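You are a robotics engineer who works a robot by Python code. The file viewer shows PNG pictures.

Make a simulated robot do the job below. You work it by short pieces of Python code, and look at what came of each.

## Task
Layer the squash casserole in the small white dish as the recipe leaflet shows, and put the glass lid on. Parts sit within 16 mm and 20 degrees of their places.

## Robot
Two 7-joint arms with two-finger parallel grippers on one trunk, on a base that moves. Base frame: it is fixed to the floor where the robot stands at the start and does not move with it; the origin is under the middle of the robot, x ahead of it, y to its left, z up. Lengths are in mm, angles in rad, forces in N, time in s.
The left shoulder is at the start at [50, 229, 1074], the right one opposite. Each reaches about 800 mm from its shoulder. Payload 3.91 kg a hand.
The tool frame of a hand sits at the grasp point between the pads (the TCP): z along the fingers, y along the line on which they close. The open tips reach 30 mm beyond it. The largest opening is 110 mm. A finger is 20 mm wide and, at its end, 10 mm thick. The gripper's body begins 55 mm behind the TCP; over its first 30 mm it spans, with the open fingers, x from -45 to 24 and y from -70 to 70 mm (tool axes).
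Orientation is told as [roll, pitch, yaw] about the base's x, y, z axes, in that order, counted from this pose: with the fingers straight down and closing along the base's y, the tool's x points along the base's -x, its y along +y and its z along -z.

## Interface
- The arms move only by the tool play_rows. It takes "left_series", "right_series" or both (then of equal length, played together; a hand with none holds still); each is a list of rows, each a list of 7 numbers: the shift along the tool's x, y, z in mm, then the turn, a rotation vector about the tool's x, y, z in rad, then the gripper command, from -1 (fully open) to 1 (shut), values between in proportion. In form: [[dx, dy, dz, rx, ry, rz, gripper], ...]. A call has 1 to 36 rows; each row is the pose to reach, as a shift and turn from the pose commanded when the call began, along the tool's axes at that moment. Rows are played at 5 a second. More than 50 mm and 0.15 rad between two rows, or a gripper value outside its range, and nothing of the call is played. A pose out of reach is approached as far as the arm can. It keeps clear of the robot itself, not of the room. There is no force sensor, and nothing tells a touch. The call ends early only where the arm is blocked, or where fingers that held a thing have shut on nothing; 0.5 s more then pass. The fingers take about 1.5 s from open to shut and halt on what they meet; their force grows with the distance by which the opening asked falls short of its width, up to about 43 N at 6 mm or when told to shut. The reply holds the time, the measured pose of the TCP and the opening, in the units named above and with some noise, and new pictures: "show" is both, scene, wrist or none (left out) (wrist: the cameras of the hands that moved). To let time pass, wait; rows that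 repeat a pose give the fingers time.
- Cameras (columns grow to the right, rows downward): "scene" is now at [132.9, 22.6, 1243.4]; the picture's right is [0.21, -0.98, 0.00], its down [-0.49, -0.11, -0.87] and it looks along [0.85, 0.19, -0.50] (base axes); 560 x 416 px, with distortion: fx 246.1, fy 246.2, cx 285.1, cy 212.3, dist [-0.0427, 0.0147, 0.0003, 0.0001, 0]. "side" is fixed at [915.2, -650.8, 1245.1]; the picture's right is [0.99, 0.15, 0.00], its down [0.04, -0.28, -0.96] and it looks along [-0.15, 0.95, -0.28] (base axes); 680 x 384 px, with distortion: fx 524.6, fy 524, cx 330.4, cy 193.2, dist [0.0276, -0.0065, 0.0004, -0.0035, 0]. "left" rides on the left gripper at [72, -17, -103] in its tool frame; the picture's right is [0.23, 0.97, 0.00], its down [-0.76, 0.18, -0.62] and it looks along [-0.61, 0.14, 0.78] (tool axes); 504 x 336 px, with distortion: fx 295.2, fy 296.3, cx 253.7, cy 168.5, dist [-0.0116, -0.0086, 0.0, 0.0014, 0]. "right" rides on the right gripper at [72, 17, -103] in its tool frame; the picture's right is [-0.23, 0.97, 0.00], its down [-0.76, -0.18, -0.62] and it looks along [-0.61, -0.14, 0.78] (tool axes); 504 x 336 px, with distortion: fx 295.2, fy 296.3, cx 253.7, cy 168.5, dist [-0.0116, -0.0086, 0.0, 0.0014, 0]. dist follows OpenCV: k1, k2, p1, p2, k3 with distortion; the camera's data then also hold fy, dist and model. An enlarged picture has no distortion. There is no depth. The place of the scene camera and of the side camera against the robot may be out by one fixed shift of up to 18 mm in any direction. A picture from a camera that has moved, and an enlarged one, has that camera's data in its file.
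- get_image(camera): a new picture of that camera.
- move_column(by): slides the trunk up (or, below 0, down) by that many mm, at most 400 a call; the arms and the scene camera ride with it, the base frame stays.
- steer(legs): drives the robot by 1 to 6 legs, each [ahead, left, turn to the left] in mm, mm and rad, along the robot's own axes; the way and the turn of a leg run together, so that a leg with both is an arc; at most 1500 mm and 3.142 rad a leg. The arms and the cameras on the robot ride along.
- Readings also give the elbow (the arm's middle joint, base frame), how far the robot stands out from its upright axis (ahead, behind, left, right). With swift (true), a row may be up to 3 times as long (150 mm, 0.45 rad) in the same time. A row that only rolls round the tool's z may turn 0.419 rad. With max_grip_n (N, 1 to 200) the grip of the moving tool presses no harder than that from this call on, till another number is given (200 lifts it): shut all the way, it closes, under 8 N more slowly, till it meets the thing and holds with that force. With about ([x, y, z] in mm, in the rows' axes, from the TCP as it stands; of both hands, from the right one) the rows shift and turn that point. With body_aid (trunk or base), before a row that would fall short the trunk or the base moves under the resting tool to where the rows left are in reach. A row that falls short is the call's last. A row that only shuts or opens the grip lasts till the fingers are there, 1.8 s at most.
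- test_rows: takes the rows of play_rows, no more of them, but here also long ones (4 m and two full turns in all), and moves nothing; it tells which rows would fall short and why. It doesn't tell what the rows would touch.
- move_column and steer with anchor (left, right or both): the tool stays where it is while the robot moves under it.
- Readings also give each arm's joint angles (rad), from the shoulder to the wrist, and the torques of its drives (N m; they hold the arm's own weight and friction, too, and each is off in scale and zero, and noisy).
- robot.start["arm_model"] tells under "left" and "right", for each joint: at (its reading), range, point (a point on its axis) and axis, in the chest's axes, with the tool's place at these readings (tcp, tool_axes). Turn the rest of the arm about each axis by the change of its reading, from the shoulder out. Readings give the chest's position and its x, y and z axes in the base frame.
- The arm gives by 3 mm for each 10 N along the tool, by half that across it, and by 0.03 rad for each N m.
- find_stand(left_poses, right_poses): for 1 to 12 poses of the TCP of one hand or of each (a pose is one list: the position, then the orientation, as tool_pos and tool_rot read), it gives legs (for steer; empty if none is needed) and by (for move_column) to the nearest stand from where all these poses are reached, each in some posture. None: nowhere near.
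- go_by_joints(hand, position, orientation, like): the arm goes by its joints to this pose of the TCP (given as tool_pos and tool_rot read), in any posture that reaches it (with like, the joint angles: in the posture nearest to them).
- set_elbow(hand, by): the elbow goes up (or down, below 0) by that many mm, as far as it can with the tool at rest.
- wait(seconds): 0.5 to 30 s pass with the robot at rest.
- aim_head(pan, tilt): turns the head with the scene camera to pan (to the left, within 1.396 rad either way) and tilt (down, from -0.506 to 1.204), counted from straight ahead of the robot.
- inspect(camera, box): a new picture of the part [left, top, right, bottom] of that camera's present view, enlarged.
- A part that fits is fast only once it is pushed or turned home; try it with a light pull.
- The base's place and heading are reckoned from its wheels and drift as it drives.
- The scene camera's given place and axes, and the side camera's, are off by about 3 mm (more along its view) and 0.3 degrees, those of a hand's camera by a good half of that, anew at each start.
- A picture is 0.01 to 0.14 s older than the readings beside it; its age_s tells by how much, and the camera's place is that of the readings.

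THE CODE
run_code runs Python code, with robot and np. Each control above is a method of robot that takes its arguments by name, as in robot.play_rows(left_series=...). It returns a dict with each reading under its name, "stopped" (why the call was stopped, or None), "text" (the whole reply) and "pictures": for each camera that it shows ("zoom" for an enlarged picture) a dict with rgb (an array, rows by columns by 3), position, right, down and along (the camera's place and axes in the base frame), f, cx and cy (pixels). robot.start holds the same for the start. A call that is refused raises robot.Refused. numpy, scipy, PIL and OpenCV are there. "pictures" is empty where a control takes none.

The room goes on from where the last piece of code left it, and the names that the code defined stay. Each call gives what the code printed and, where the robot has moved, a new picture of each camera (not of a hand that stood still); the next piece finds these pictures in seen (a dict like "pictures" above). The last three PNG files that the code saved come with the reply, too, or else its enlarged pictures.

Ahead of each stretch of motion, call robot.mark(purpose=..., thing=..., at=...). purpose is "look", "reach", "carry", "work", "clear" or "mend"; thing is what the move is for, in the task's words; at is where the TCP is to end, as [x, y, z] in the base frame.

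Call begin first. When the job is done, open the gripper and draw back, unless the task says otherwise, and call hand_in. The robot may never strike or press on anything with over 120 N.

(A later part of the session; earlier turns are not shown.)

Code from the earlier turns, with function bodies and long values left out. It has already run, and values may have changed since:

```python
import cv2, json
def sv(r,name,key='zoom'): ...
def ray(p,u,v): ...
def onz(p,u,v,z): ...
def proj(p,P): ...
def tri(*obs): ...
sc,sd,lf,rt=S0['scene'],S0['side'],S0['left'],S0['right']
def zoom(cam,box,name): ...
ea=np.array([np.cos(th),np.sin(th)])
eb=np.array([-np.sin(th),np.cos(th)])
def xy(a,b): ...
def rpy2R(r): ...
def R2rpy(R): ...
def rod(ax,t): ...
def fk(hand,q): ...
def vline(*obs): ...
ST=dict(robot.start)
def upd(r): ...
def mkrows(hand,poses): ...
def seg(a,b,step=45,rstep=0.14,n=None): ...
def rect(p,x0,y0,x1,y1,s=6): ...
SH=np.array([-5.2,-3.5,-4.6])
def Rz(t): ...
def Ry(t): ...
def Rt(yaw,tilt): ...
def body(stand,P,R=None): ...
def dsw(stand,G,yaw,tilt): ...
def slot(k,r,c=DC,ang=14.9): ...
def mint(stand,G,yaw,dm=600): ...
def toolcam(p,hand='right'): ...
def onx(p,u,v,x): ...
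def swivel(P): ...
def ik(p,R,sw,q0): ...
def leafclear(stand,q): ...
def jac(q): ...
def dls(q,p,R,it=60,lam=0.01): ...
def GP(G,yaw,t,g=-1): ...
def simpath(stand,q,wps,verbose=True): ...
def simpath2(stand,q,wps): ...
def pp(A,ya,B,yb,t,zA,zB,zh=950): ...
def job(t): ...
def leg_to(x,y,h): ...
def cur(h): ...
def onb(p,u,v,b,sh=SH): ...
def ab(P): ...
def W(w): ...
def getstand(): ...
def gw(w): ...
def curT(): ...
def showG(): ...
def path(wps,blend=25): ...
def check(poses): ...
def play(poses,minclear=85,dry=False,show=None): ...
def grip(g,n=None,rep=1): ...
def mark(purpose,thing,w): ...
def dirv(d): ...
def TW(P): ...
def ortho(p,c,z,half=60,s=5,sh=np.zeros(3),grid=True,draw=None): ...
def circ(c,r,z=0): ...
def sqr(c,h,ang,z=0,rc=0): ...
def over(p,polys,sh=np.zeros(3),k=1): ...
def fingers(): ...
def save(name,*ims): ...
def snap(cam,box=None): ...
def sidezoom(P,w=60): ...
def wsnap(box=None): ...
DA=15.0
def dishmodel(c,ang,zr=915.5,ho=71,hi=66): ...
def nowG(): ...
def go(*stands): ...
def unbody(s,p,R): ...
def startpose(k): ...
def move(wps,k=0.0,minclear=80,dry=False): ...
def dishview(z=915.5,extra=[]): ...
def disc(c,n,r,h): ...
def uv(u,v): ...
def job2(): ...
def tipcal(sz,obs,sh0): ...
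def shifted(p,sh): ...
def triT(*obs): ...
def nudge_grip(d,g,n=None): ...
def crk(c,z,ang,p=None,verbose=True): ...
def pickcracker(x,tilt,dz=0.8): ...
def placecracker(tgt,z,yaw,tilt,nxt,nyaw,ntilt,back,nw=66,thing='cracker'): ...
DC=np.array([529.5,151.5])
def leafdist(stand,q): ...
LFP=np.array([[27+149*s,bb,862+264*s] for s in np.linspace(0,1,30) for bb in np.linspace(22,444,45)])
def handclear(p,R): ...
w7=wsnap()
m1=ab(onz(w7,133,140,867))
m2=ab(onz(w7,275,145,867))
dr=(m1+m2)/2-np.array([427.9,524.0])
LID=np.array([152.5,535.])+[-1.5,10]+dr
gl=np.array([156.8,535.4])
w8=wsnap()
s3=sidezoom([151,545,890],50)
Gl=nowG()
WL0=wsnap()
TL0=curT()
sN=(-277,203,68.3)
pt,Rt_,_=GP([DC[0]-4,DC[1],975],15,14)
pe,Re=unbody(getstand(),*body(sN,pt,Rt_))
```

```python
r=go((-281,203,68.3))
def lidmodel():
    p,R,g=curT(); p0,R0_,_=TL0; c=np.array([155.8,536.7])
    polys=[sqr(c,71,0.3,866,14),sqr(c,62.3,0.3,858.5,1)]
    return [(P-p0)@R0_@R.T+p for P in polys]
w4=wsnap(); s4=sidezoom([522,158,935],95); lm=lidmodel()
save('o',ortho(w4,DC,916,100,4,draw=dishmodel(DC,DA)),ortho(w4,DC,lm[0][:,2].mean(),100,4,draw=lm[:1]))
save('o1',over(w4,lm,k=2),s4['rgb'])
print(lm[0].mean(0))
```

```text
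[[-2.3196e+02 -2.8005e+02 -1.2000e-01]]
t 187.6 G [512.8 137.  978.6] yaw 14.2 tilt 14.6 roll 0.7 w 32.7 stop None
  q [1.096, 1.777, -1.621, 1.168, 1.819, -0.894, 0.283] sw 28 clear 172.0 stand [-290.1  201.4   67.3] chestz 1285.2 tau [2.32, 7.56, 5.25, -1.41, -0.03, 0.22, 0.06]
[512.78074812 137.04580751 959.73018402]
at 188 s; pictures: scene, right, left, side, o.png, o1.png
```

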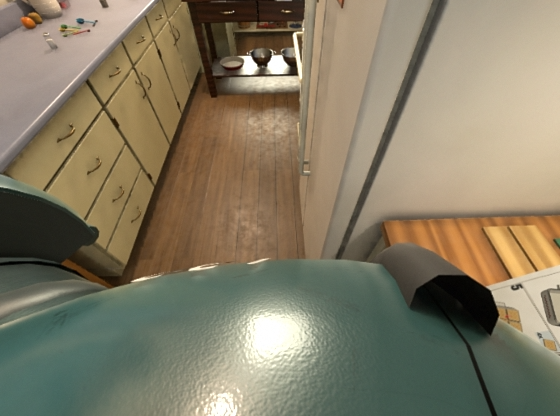

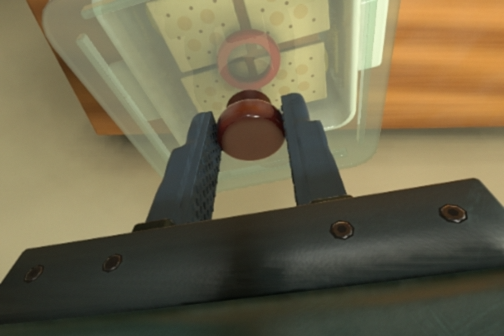

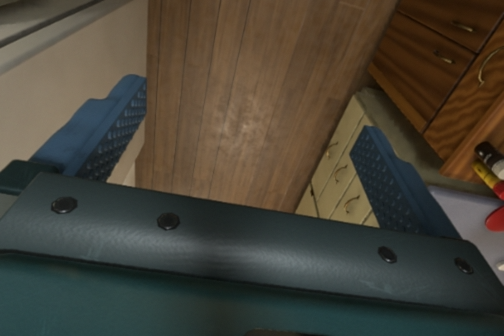

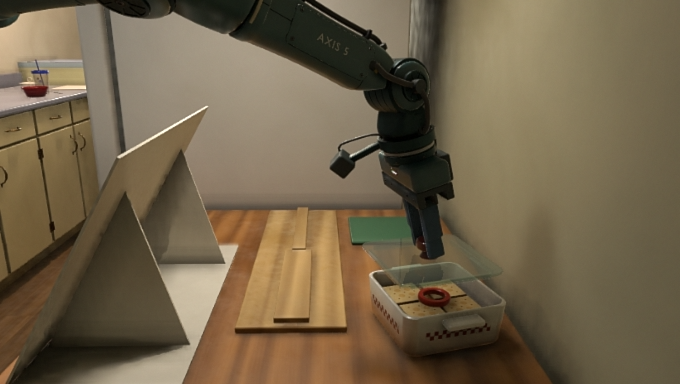

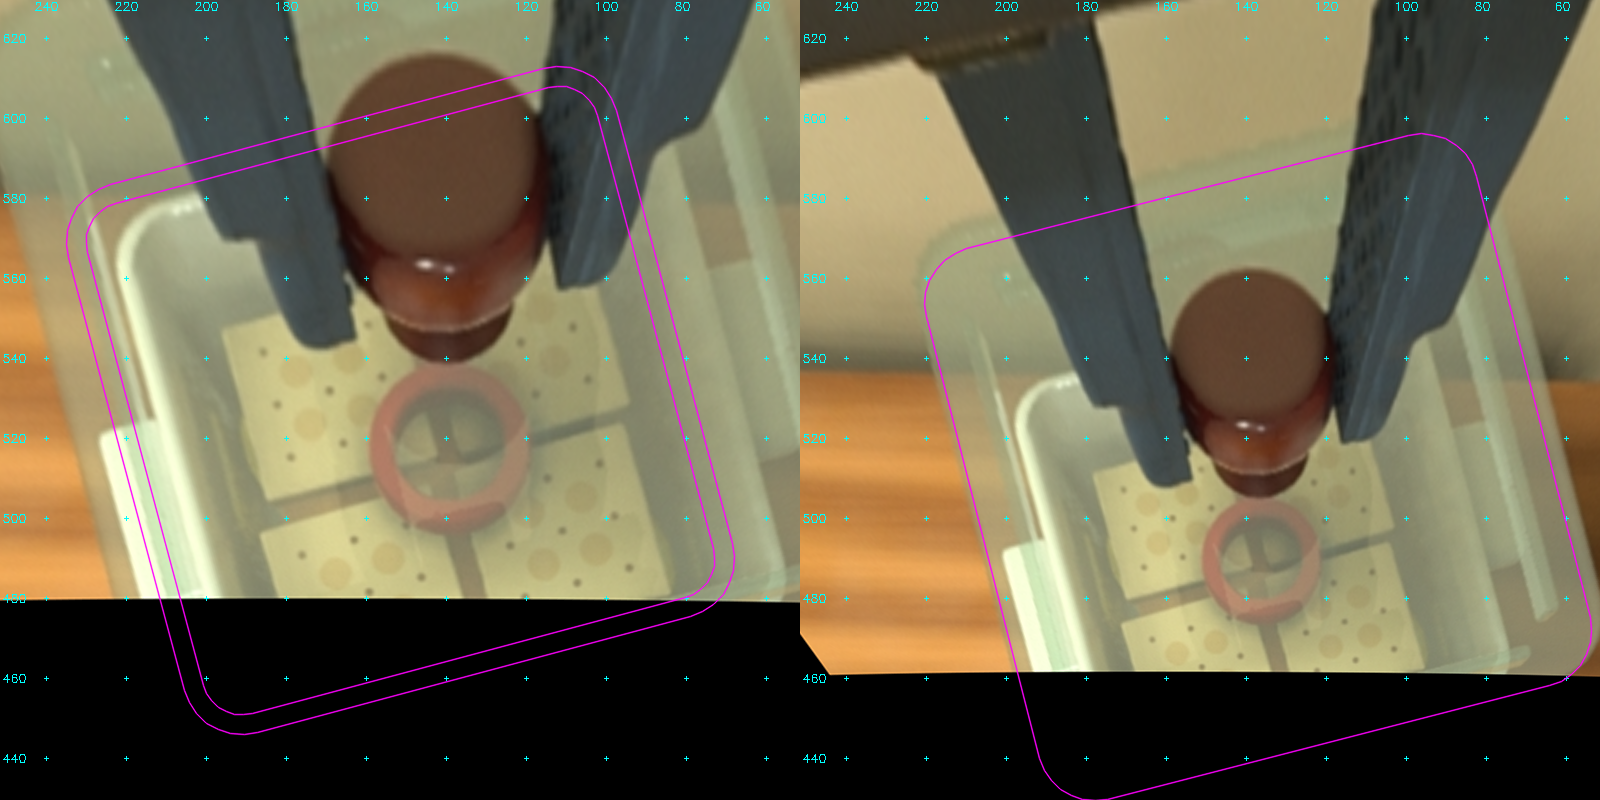

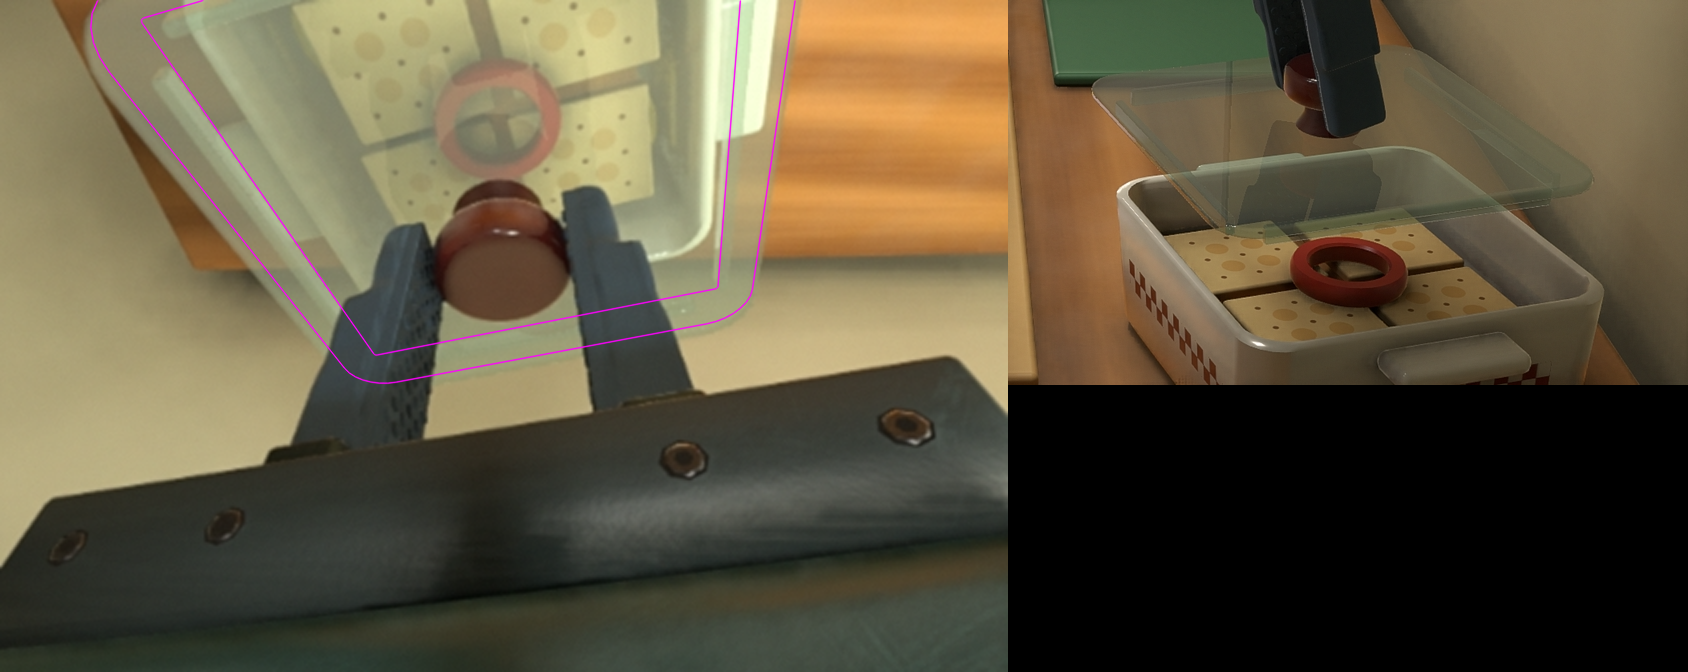

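```python
DC=np.array([524.6,139.6]); DA=15.2
move([(GP([*DC,962],14.9,14,1),12),(GP([*DC,949],14.9,14,1),9)],k=1)
def lidview():
    w4=wsnap(); s4=sidezoom([522,158,918],80); lm=lidmodel()
    save('o',ortho(w4,DC,916,100,4,draw=dishmodel(DC,DA)),ortho(w4,DC,lm[1][:,2].mean()+2,100,4,draw=[sqr(DC,65,DA,0,10)]))
    save('o1',cv2.resize(s4['rgb'],None,fx=2,fy=2,interpolation=cv2.INTER_CUBIC)); return w4,s4
w4,s4=lidview()
for u,v in((-27,-25),(-29,30)): crk(uv(u,v),897.5,16.5,w4)
```

```text
sim rows 5 q [ 1.08  1.67 -1.68  1.03  1.9  -0.85  0.21] clear 161 err 0.0 dq 0.05 d 550.0
t 189.5 G [523.9 140.  950. ] yaw 15.3 tilt 14.4 roll 0.8 w 32.7 stop None
  q [1.079, 1.682, -1.689, 1.044, 1.916, -0.836, 0.194] sw 33 clear 160.0 stand [-289.8  201.    67.3] chestz 1285.2 tau [3.04, 8.07, 4.51, -2.17, -0.06, 0.3, 0.09]
  m-c [ 0.7 -0.4  5.7]
cracker [505.5 107.1 897.7  16.3] n 8 rms 0.65 rel G [-18.4 -32.9 -52.3]
cracker [488.6 160.5 897.5  16.4] n 4 rms 0.14 rel G [-35.3  20.6 -52.5]
at 190 s; pictures: scene, right, side, o.png, o1.png
```

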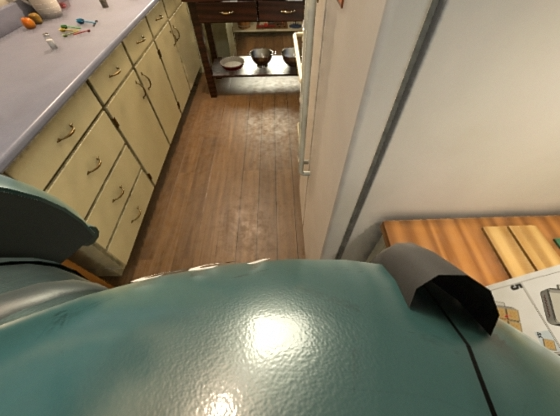

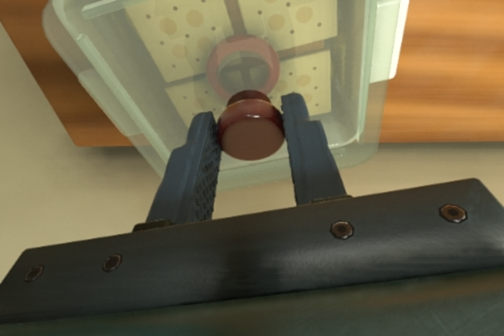

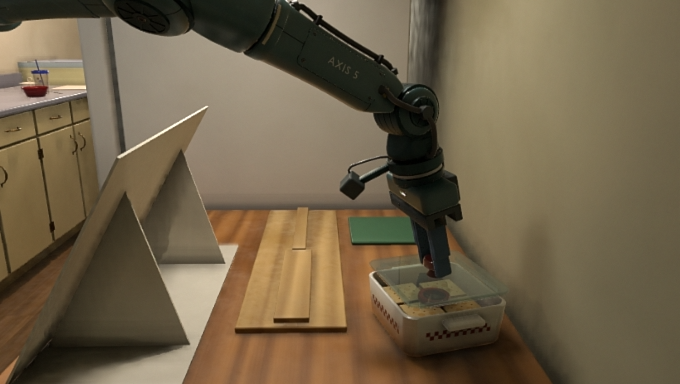

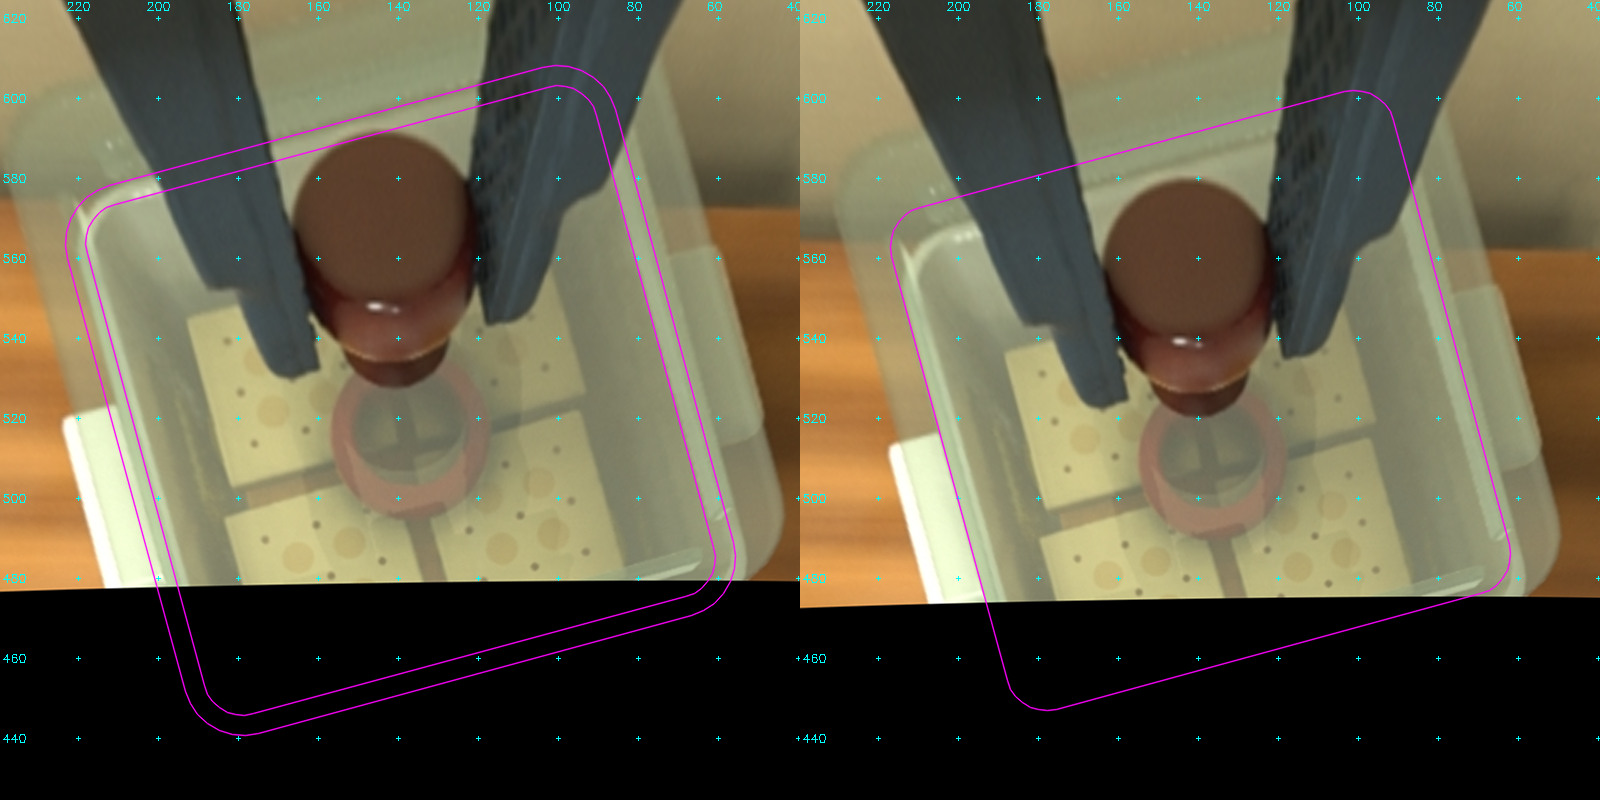

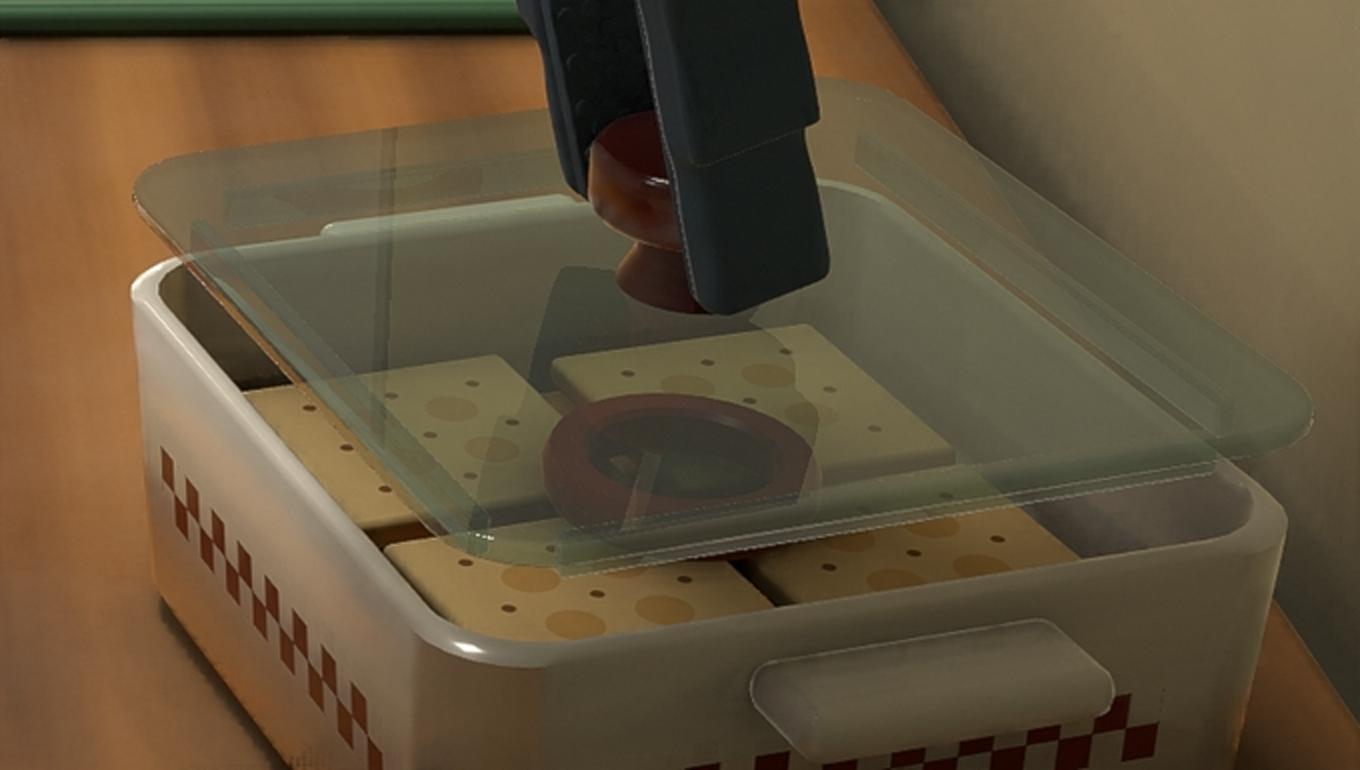

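```python
DC=np.array([524.3,138.]); tl=np.array([523.1,138.3])
move([(GP([*tl,945],14.7,14,1),5),(GP([*tl,935.3],14.7,14,1),5)],k=1)
w4,s4=lidview()
```

```text
sim rows 5 q [ 1.06  1.65 -1.72  1.02  1.94 -0.81  0.2 ] clear 159 err 0.0 dq 0.02 d 552.0
t 191.0 G [522.9 140.5 937.1] yaw 14.7 tilt 14.4 roll 0.7 w 32.7 stop None
  q [1.059, 1.663, -1.721, 1.028, 1.955, -0.796, 0.19] sw 35 clear 157.0 stand [-290.2  201.    67.3] chestz 1285.2 tau [3.23, 8.22, 3.72, -1.62, 0.11, 0.33, 0.01]
  m-c [0.9 1.4 7.4]
at 191 s; pictures: scene, right, side, o.png, o1.png
```

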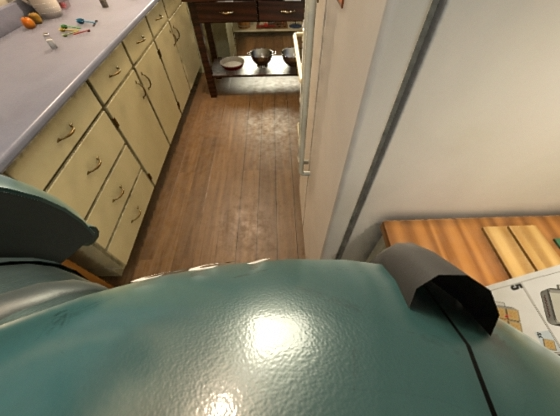

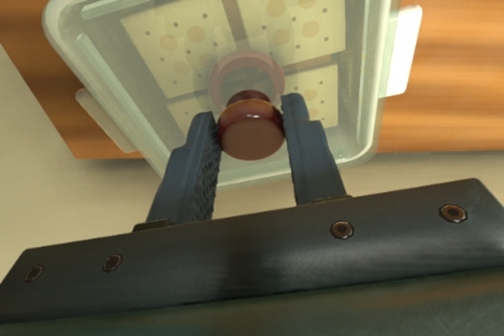

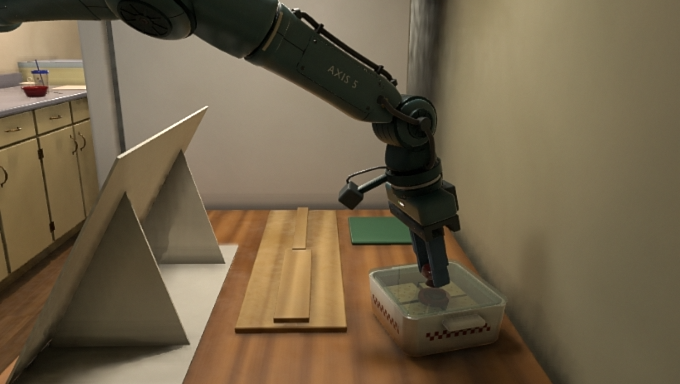

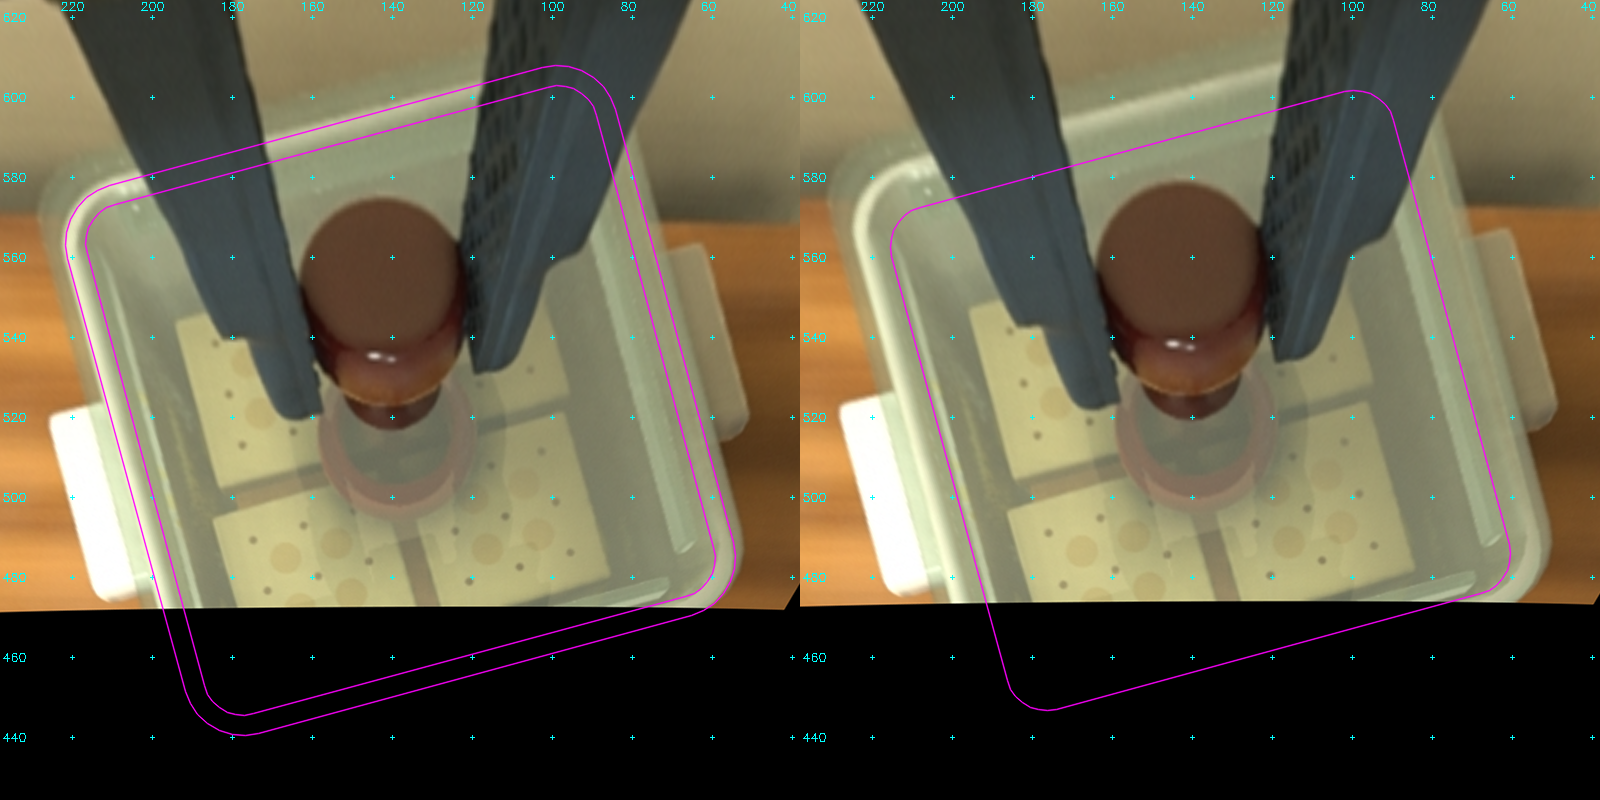

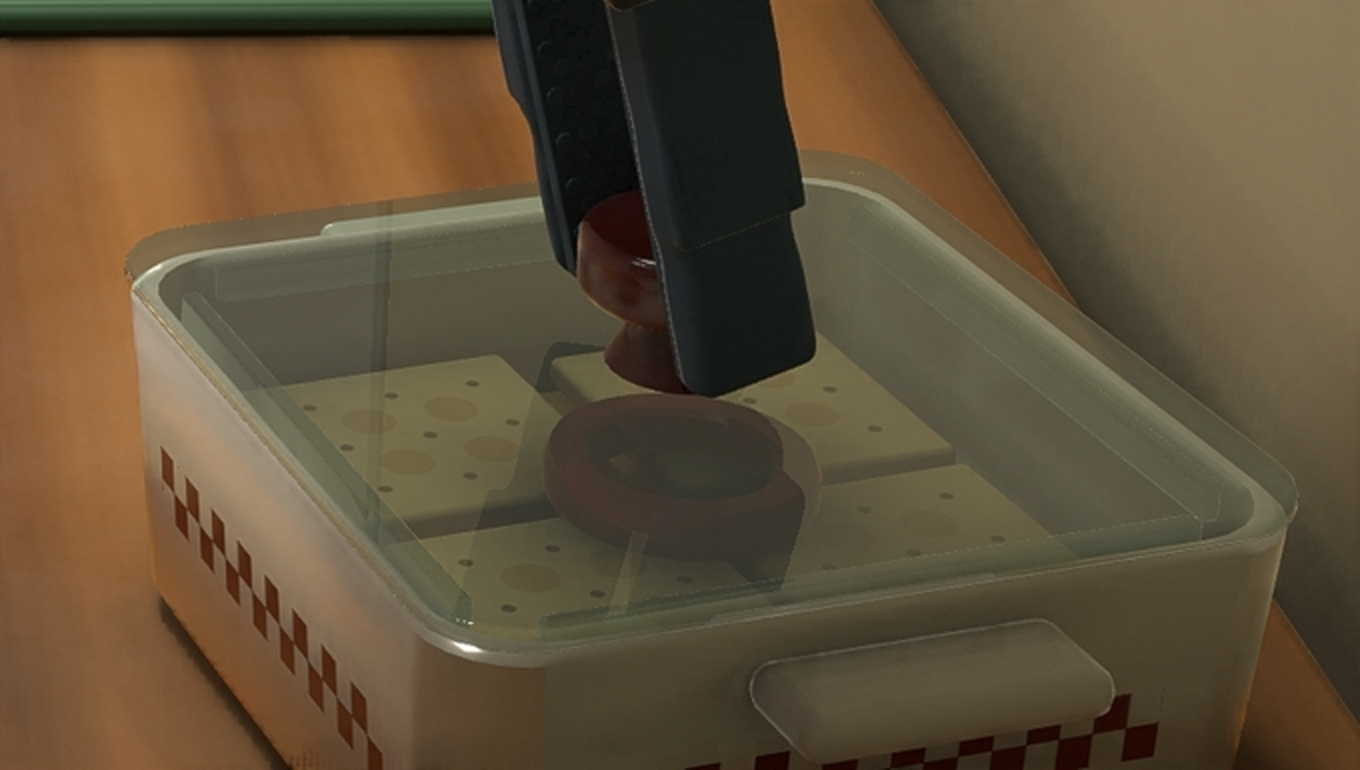

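```python
G=nowG(); tgt=GP([G[0]+0.2,G[1]-1.3,G[2]-4],14.7,14,1)
mark('work','glass lid',tgt)
move([(tgt,4)],k=1)
w4,s4=lidview()
```

```text
sim rows 3 q [ 1.06  1.65 -1.72  1.01  1.94 -0.8   0.2 ] clear 158 err 0.0 dq 0.03 d 553.0
t 191.7 G [523.4 140.3 937. ] yaw 14.7 tilt 14.6 roll 0.8 w 32.7 stop None
  q [1.058, 1.66, -1.724, 1.023, 1.96, -0.791, 0.185] sw 35 clear 157.0 stand [-290.7  202.5   67.3] chestz 1285.8 tau [1.51, 7.43, 2.08, -1.09, -0.14, -0.16, 0.11]
  m-c [ 1.5  0.5 11.3]
at 192 s; pictures: scene, side, o.png, o1.png
```

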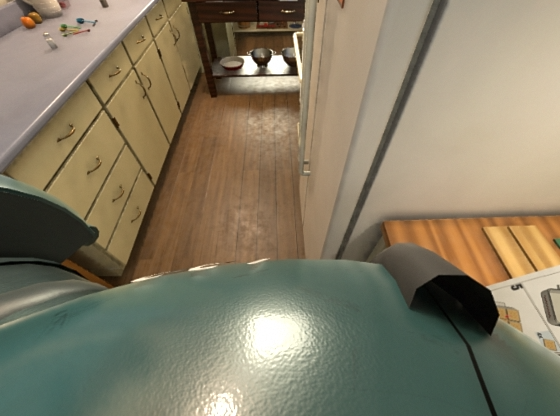

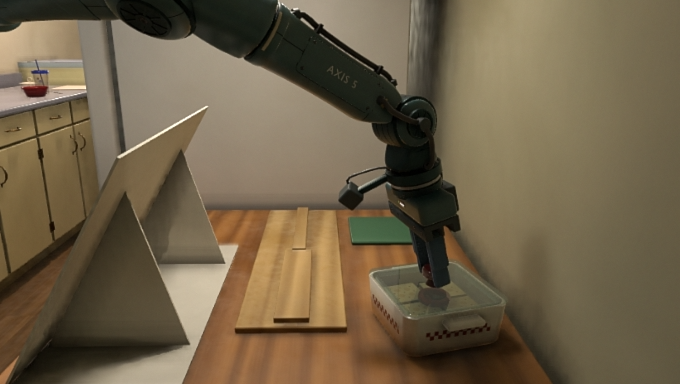

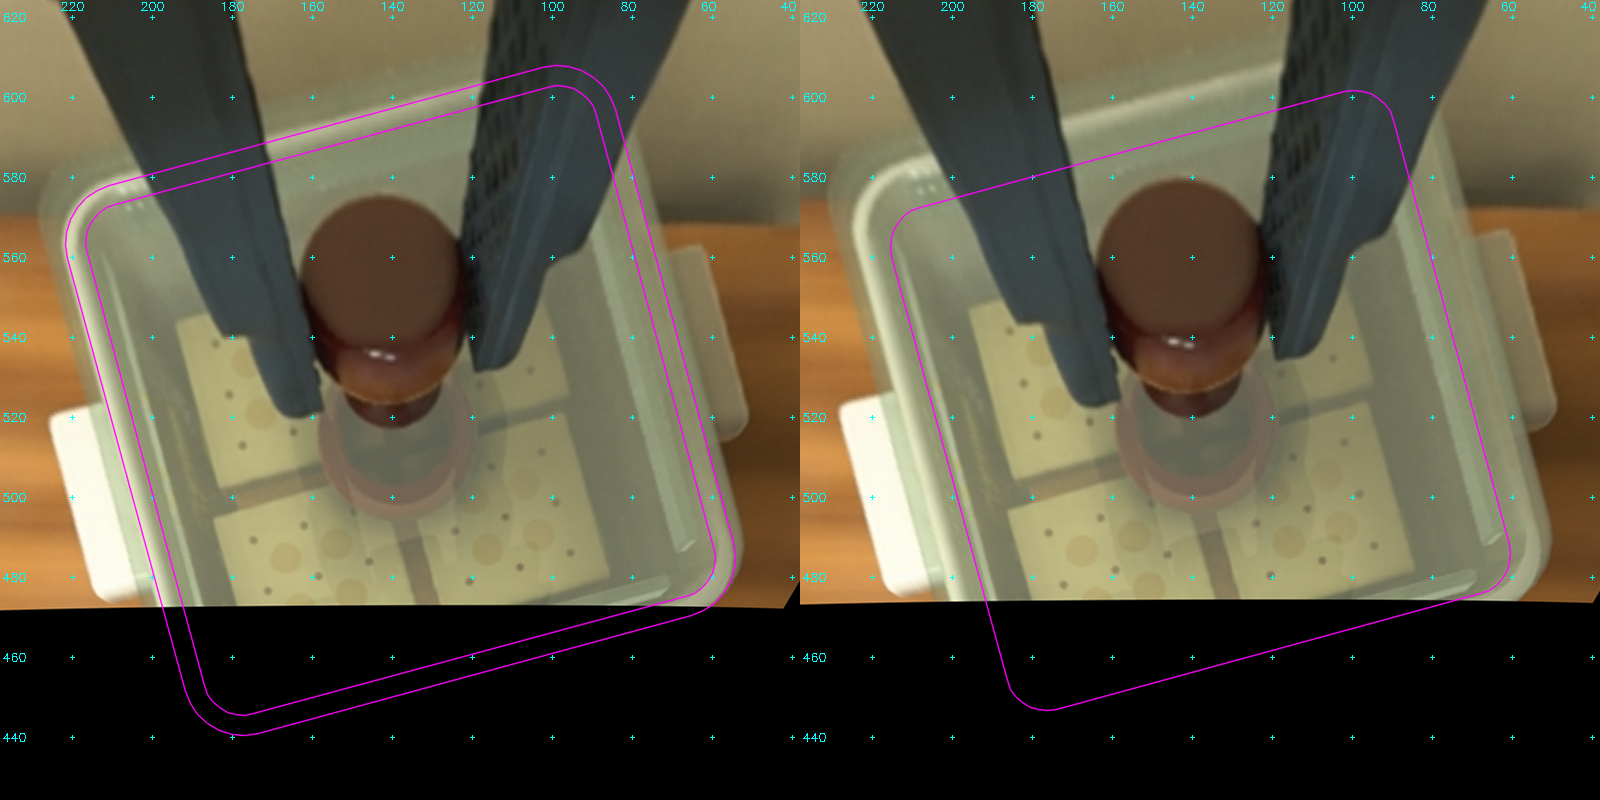

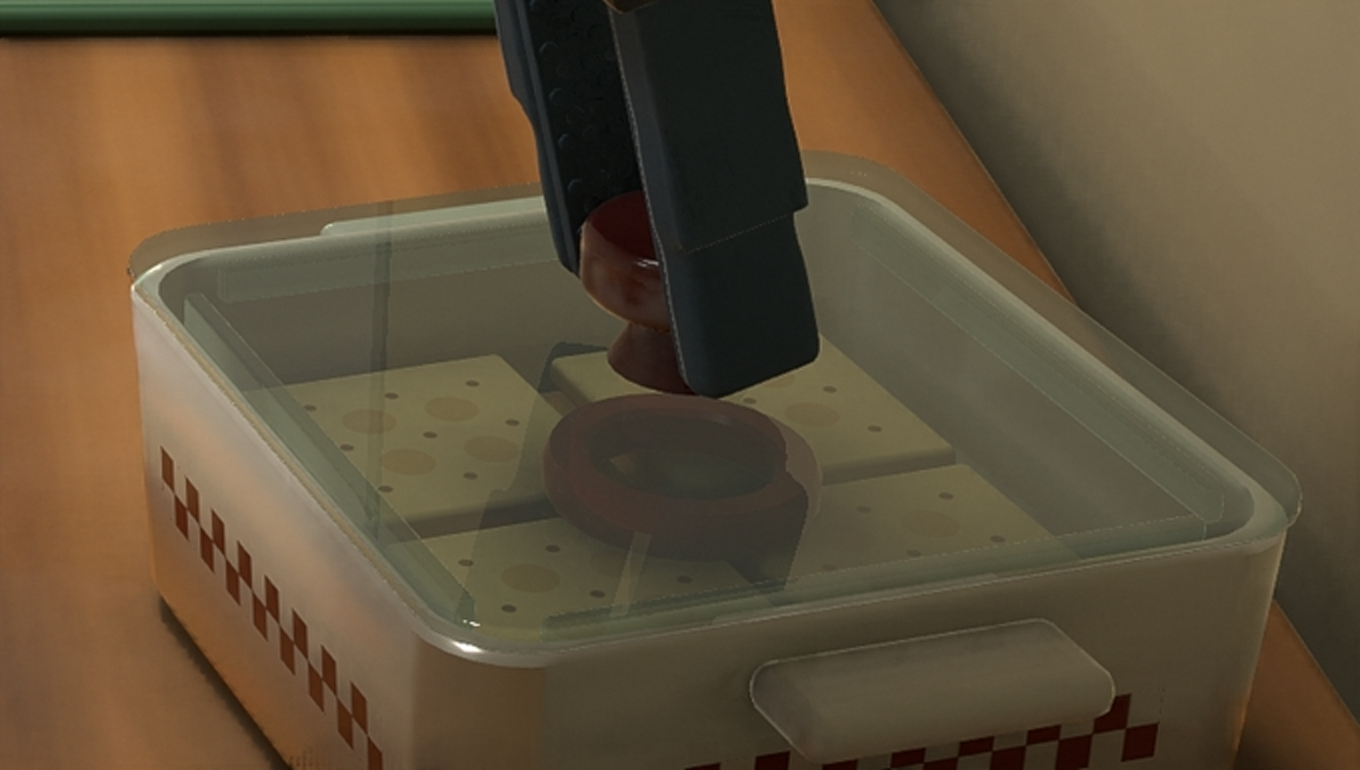

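```python
G=nowG(); end=GP([485,150,1030],15,12,-1)
mark('clear','glass lid',end)
nudge_grip([0,0,4],gw(55))
move([(GP([G[0]-7,G[1],968],14.7,14,gw(60)),16),(end,26)],k=1)
w4=wsnap(); s4=sidezoom([522,158,905],85)
save('o',ortho(w4,DC,917,100,4,draw=dishmodel(DC,DA)),cv2.resize(s4['rgb'],None,fx=1.5,fy=1.5,interpolation=cv2.INTER_CUBIC))
sn=snap('side'); save('o1',(0.5*sn['rgb']+0.5*sd['rgb']).astype(np.uint8))
for u,v in((-27,-25),(-29,30),(26,-26),(27,28)):
    y=crk(uv(u,v),897.5,16,w4,verbose=False); d=y[:2]-DC; print('cracker u,v',round(d@dirv(DA),1),round(d@dirv(DA+90),1),'z',y[2].round(1),'turn',(y[3]-DA).round(1))
```

```text
t 192.4 G [525.  137.6 936.4] yaw 14.7 tilt 14.7 roll 0.8 w 55.3 stop None
  q [1.056, 1.665, -1.724, 1.023, 1.963, -0.789, 0.18] sw 36 clear 157.0 stand [-289.8  203.    67.3] chestz 1284.7 tau [2.9, 7.38, 3.79, -1.99, 0.08, 0.03, 0.02]
sim rows 7 q [ 1.11  1.87 -1.45  1.34  1.7  -1.09  0.39] clear 161 err 0.0 dq 0.07 d 504.0
t 194.3 G [ 482.9  149.3 1030.6] yaw 15.4 tilt 12.7 roll 0.7 w 110.0 stop None
  q [1.073, 1.888, -1.447, 1.358, 1.724, -1.054, 0.384] sw 21 clear 189.0 stand [-289.6  202.9   67.3] chestz 1284.8 tau [1.87, 6.76, 5.43, -1.19, 0.12, -0.03, 0.0]
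  m-c [-0.4 -3.6  7.2]
cracker u,v -25.5 -23.3 z 898.3 turn 0.8
cracker u,v -27.6 32.7 z 897.7 turn 1.0
cracker u,v 27.3 -25.6 z 898.6 turn 2.0
cracker u,v 28.7 28.8 z 898.4 turn -0.1
at 194 s; pictures: scene, right, side, o.png, o1.png
```

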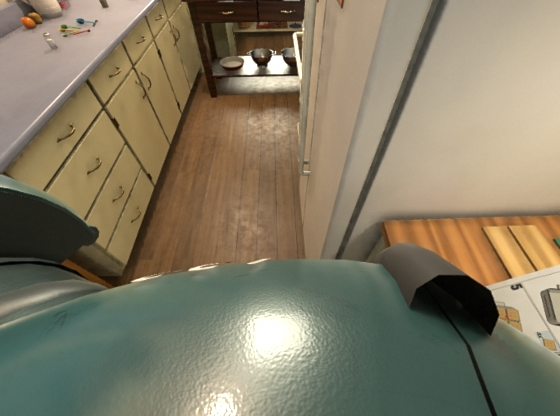

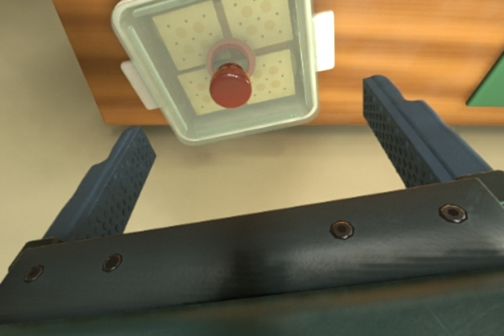

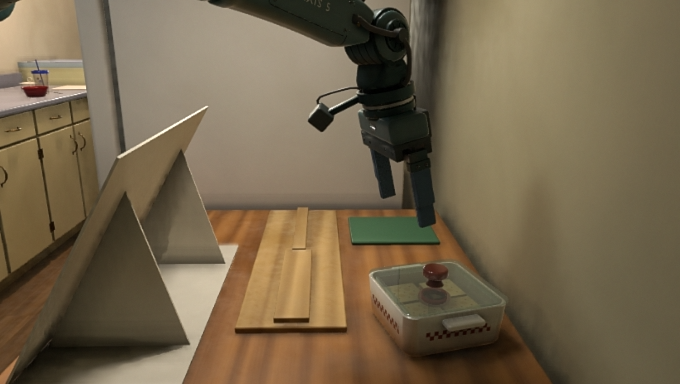

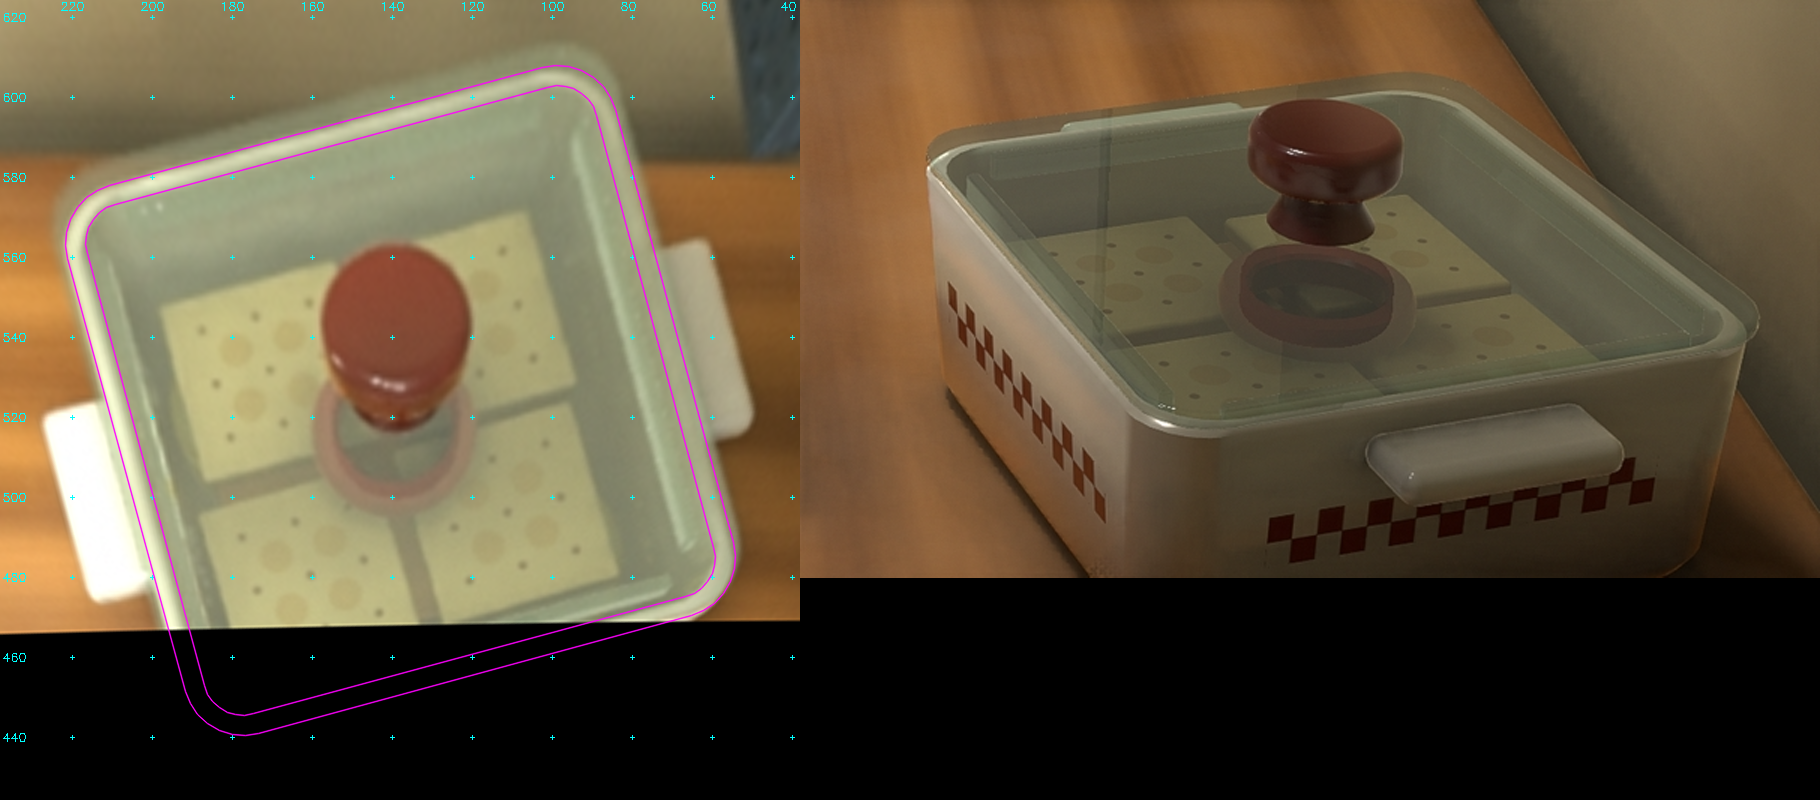

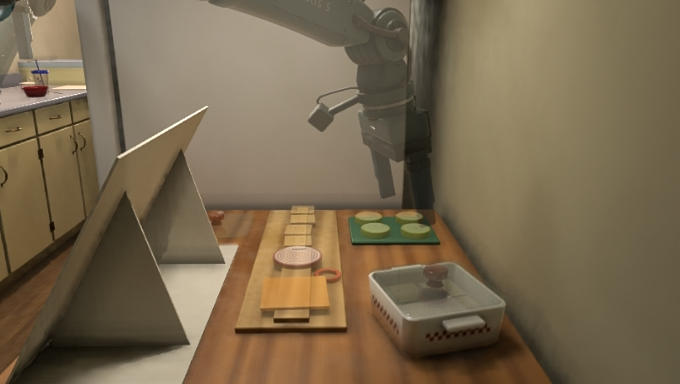

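Request:
hand_in()

```text
Handed in.
```

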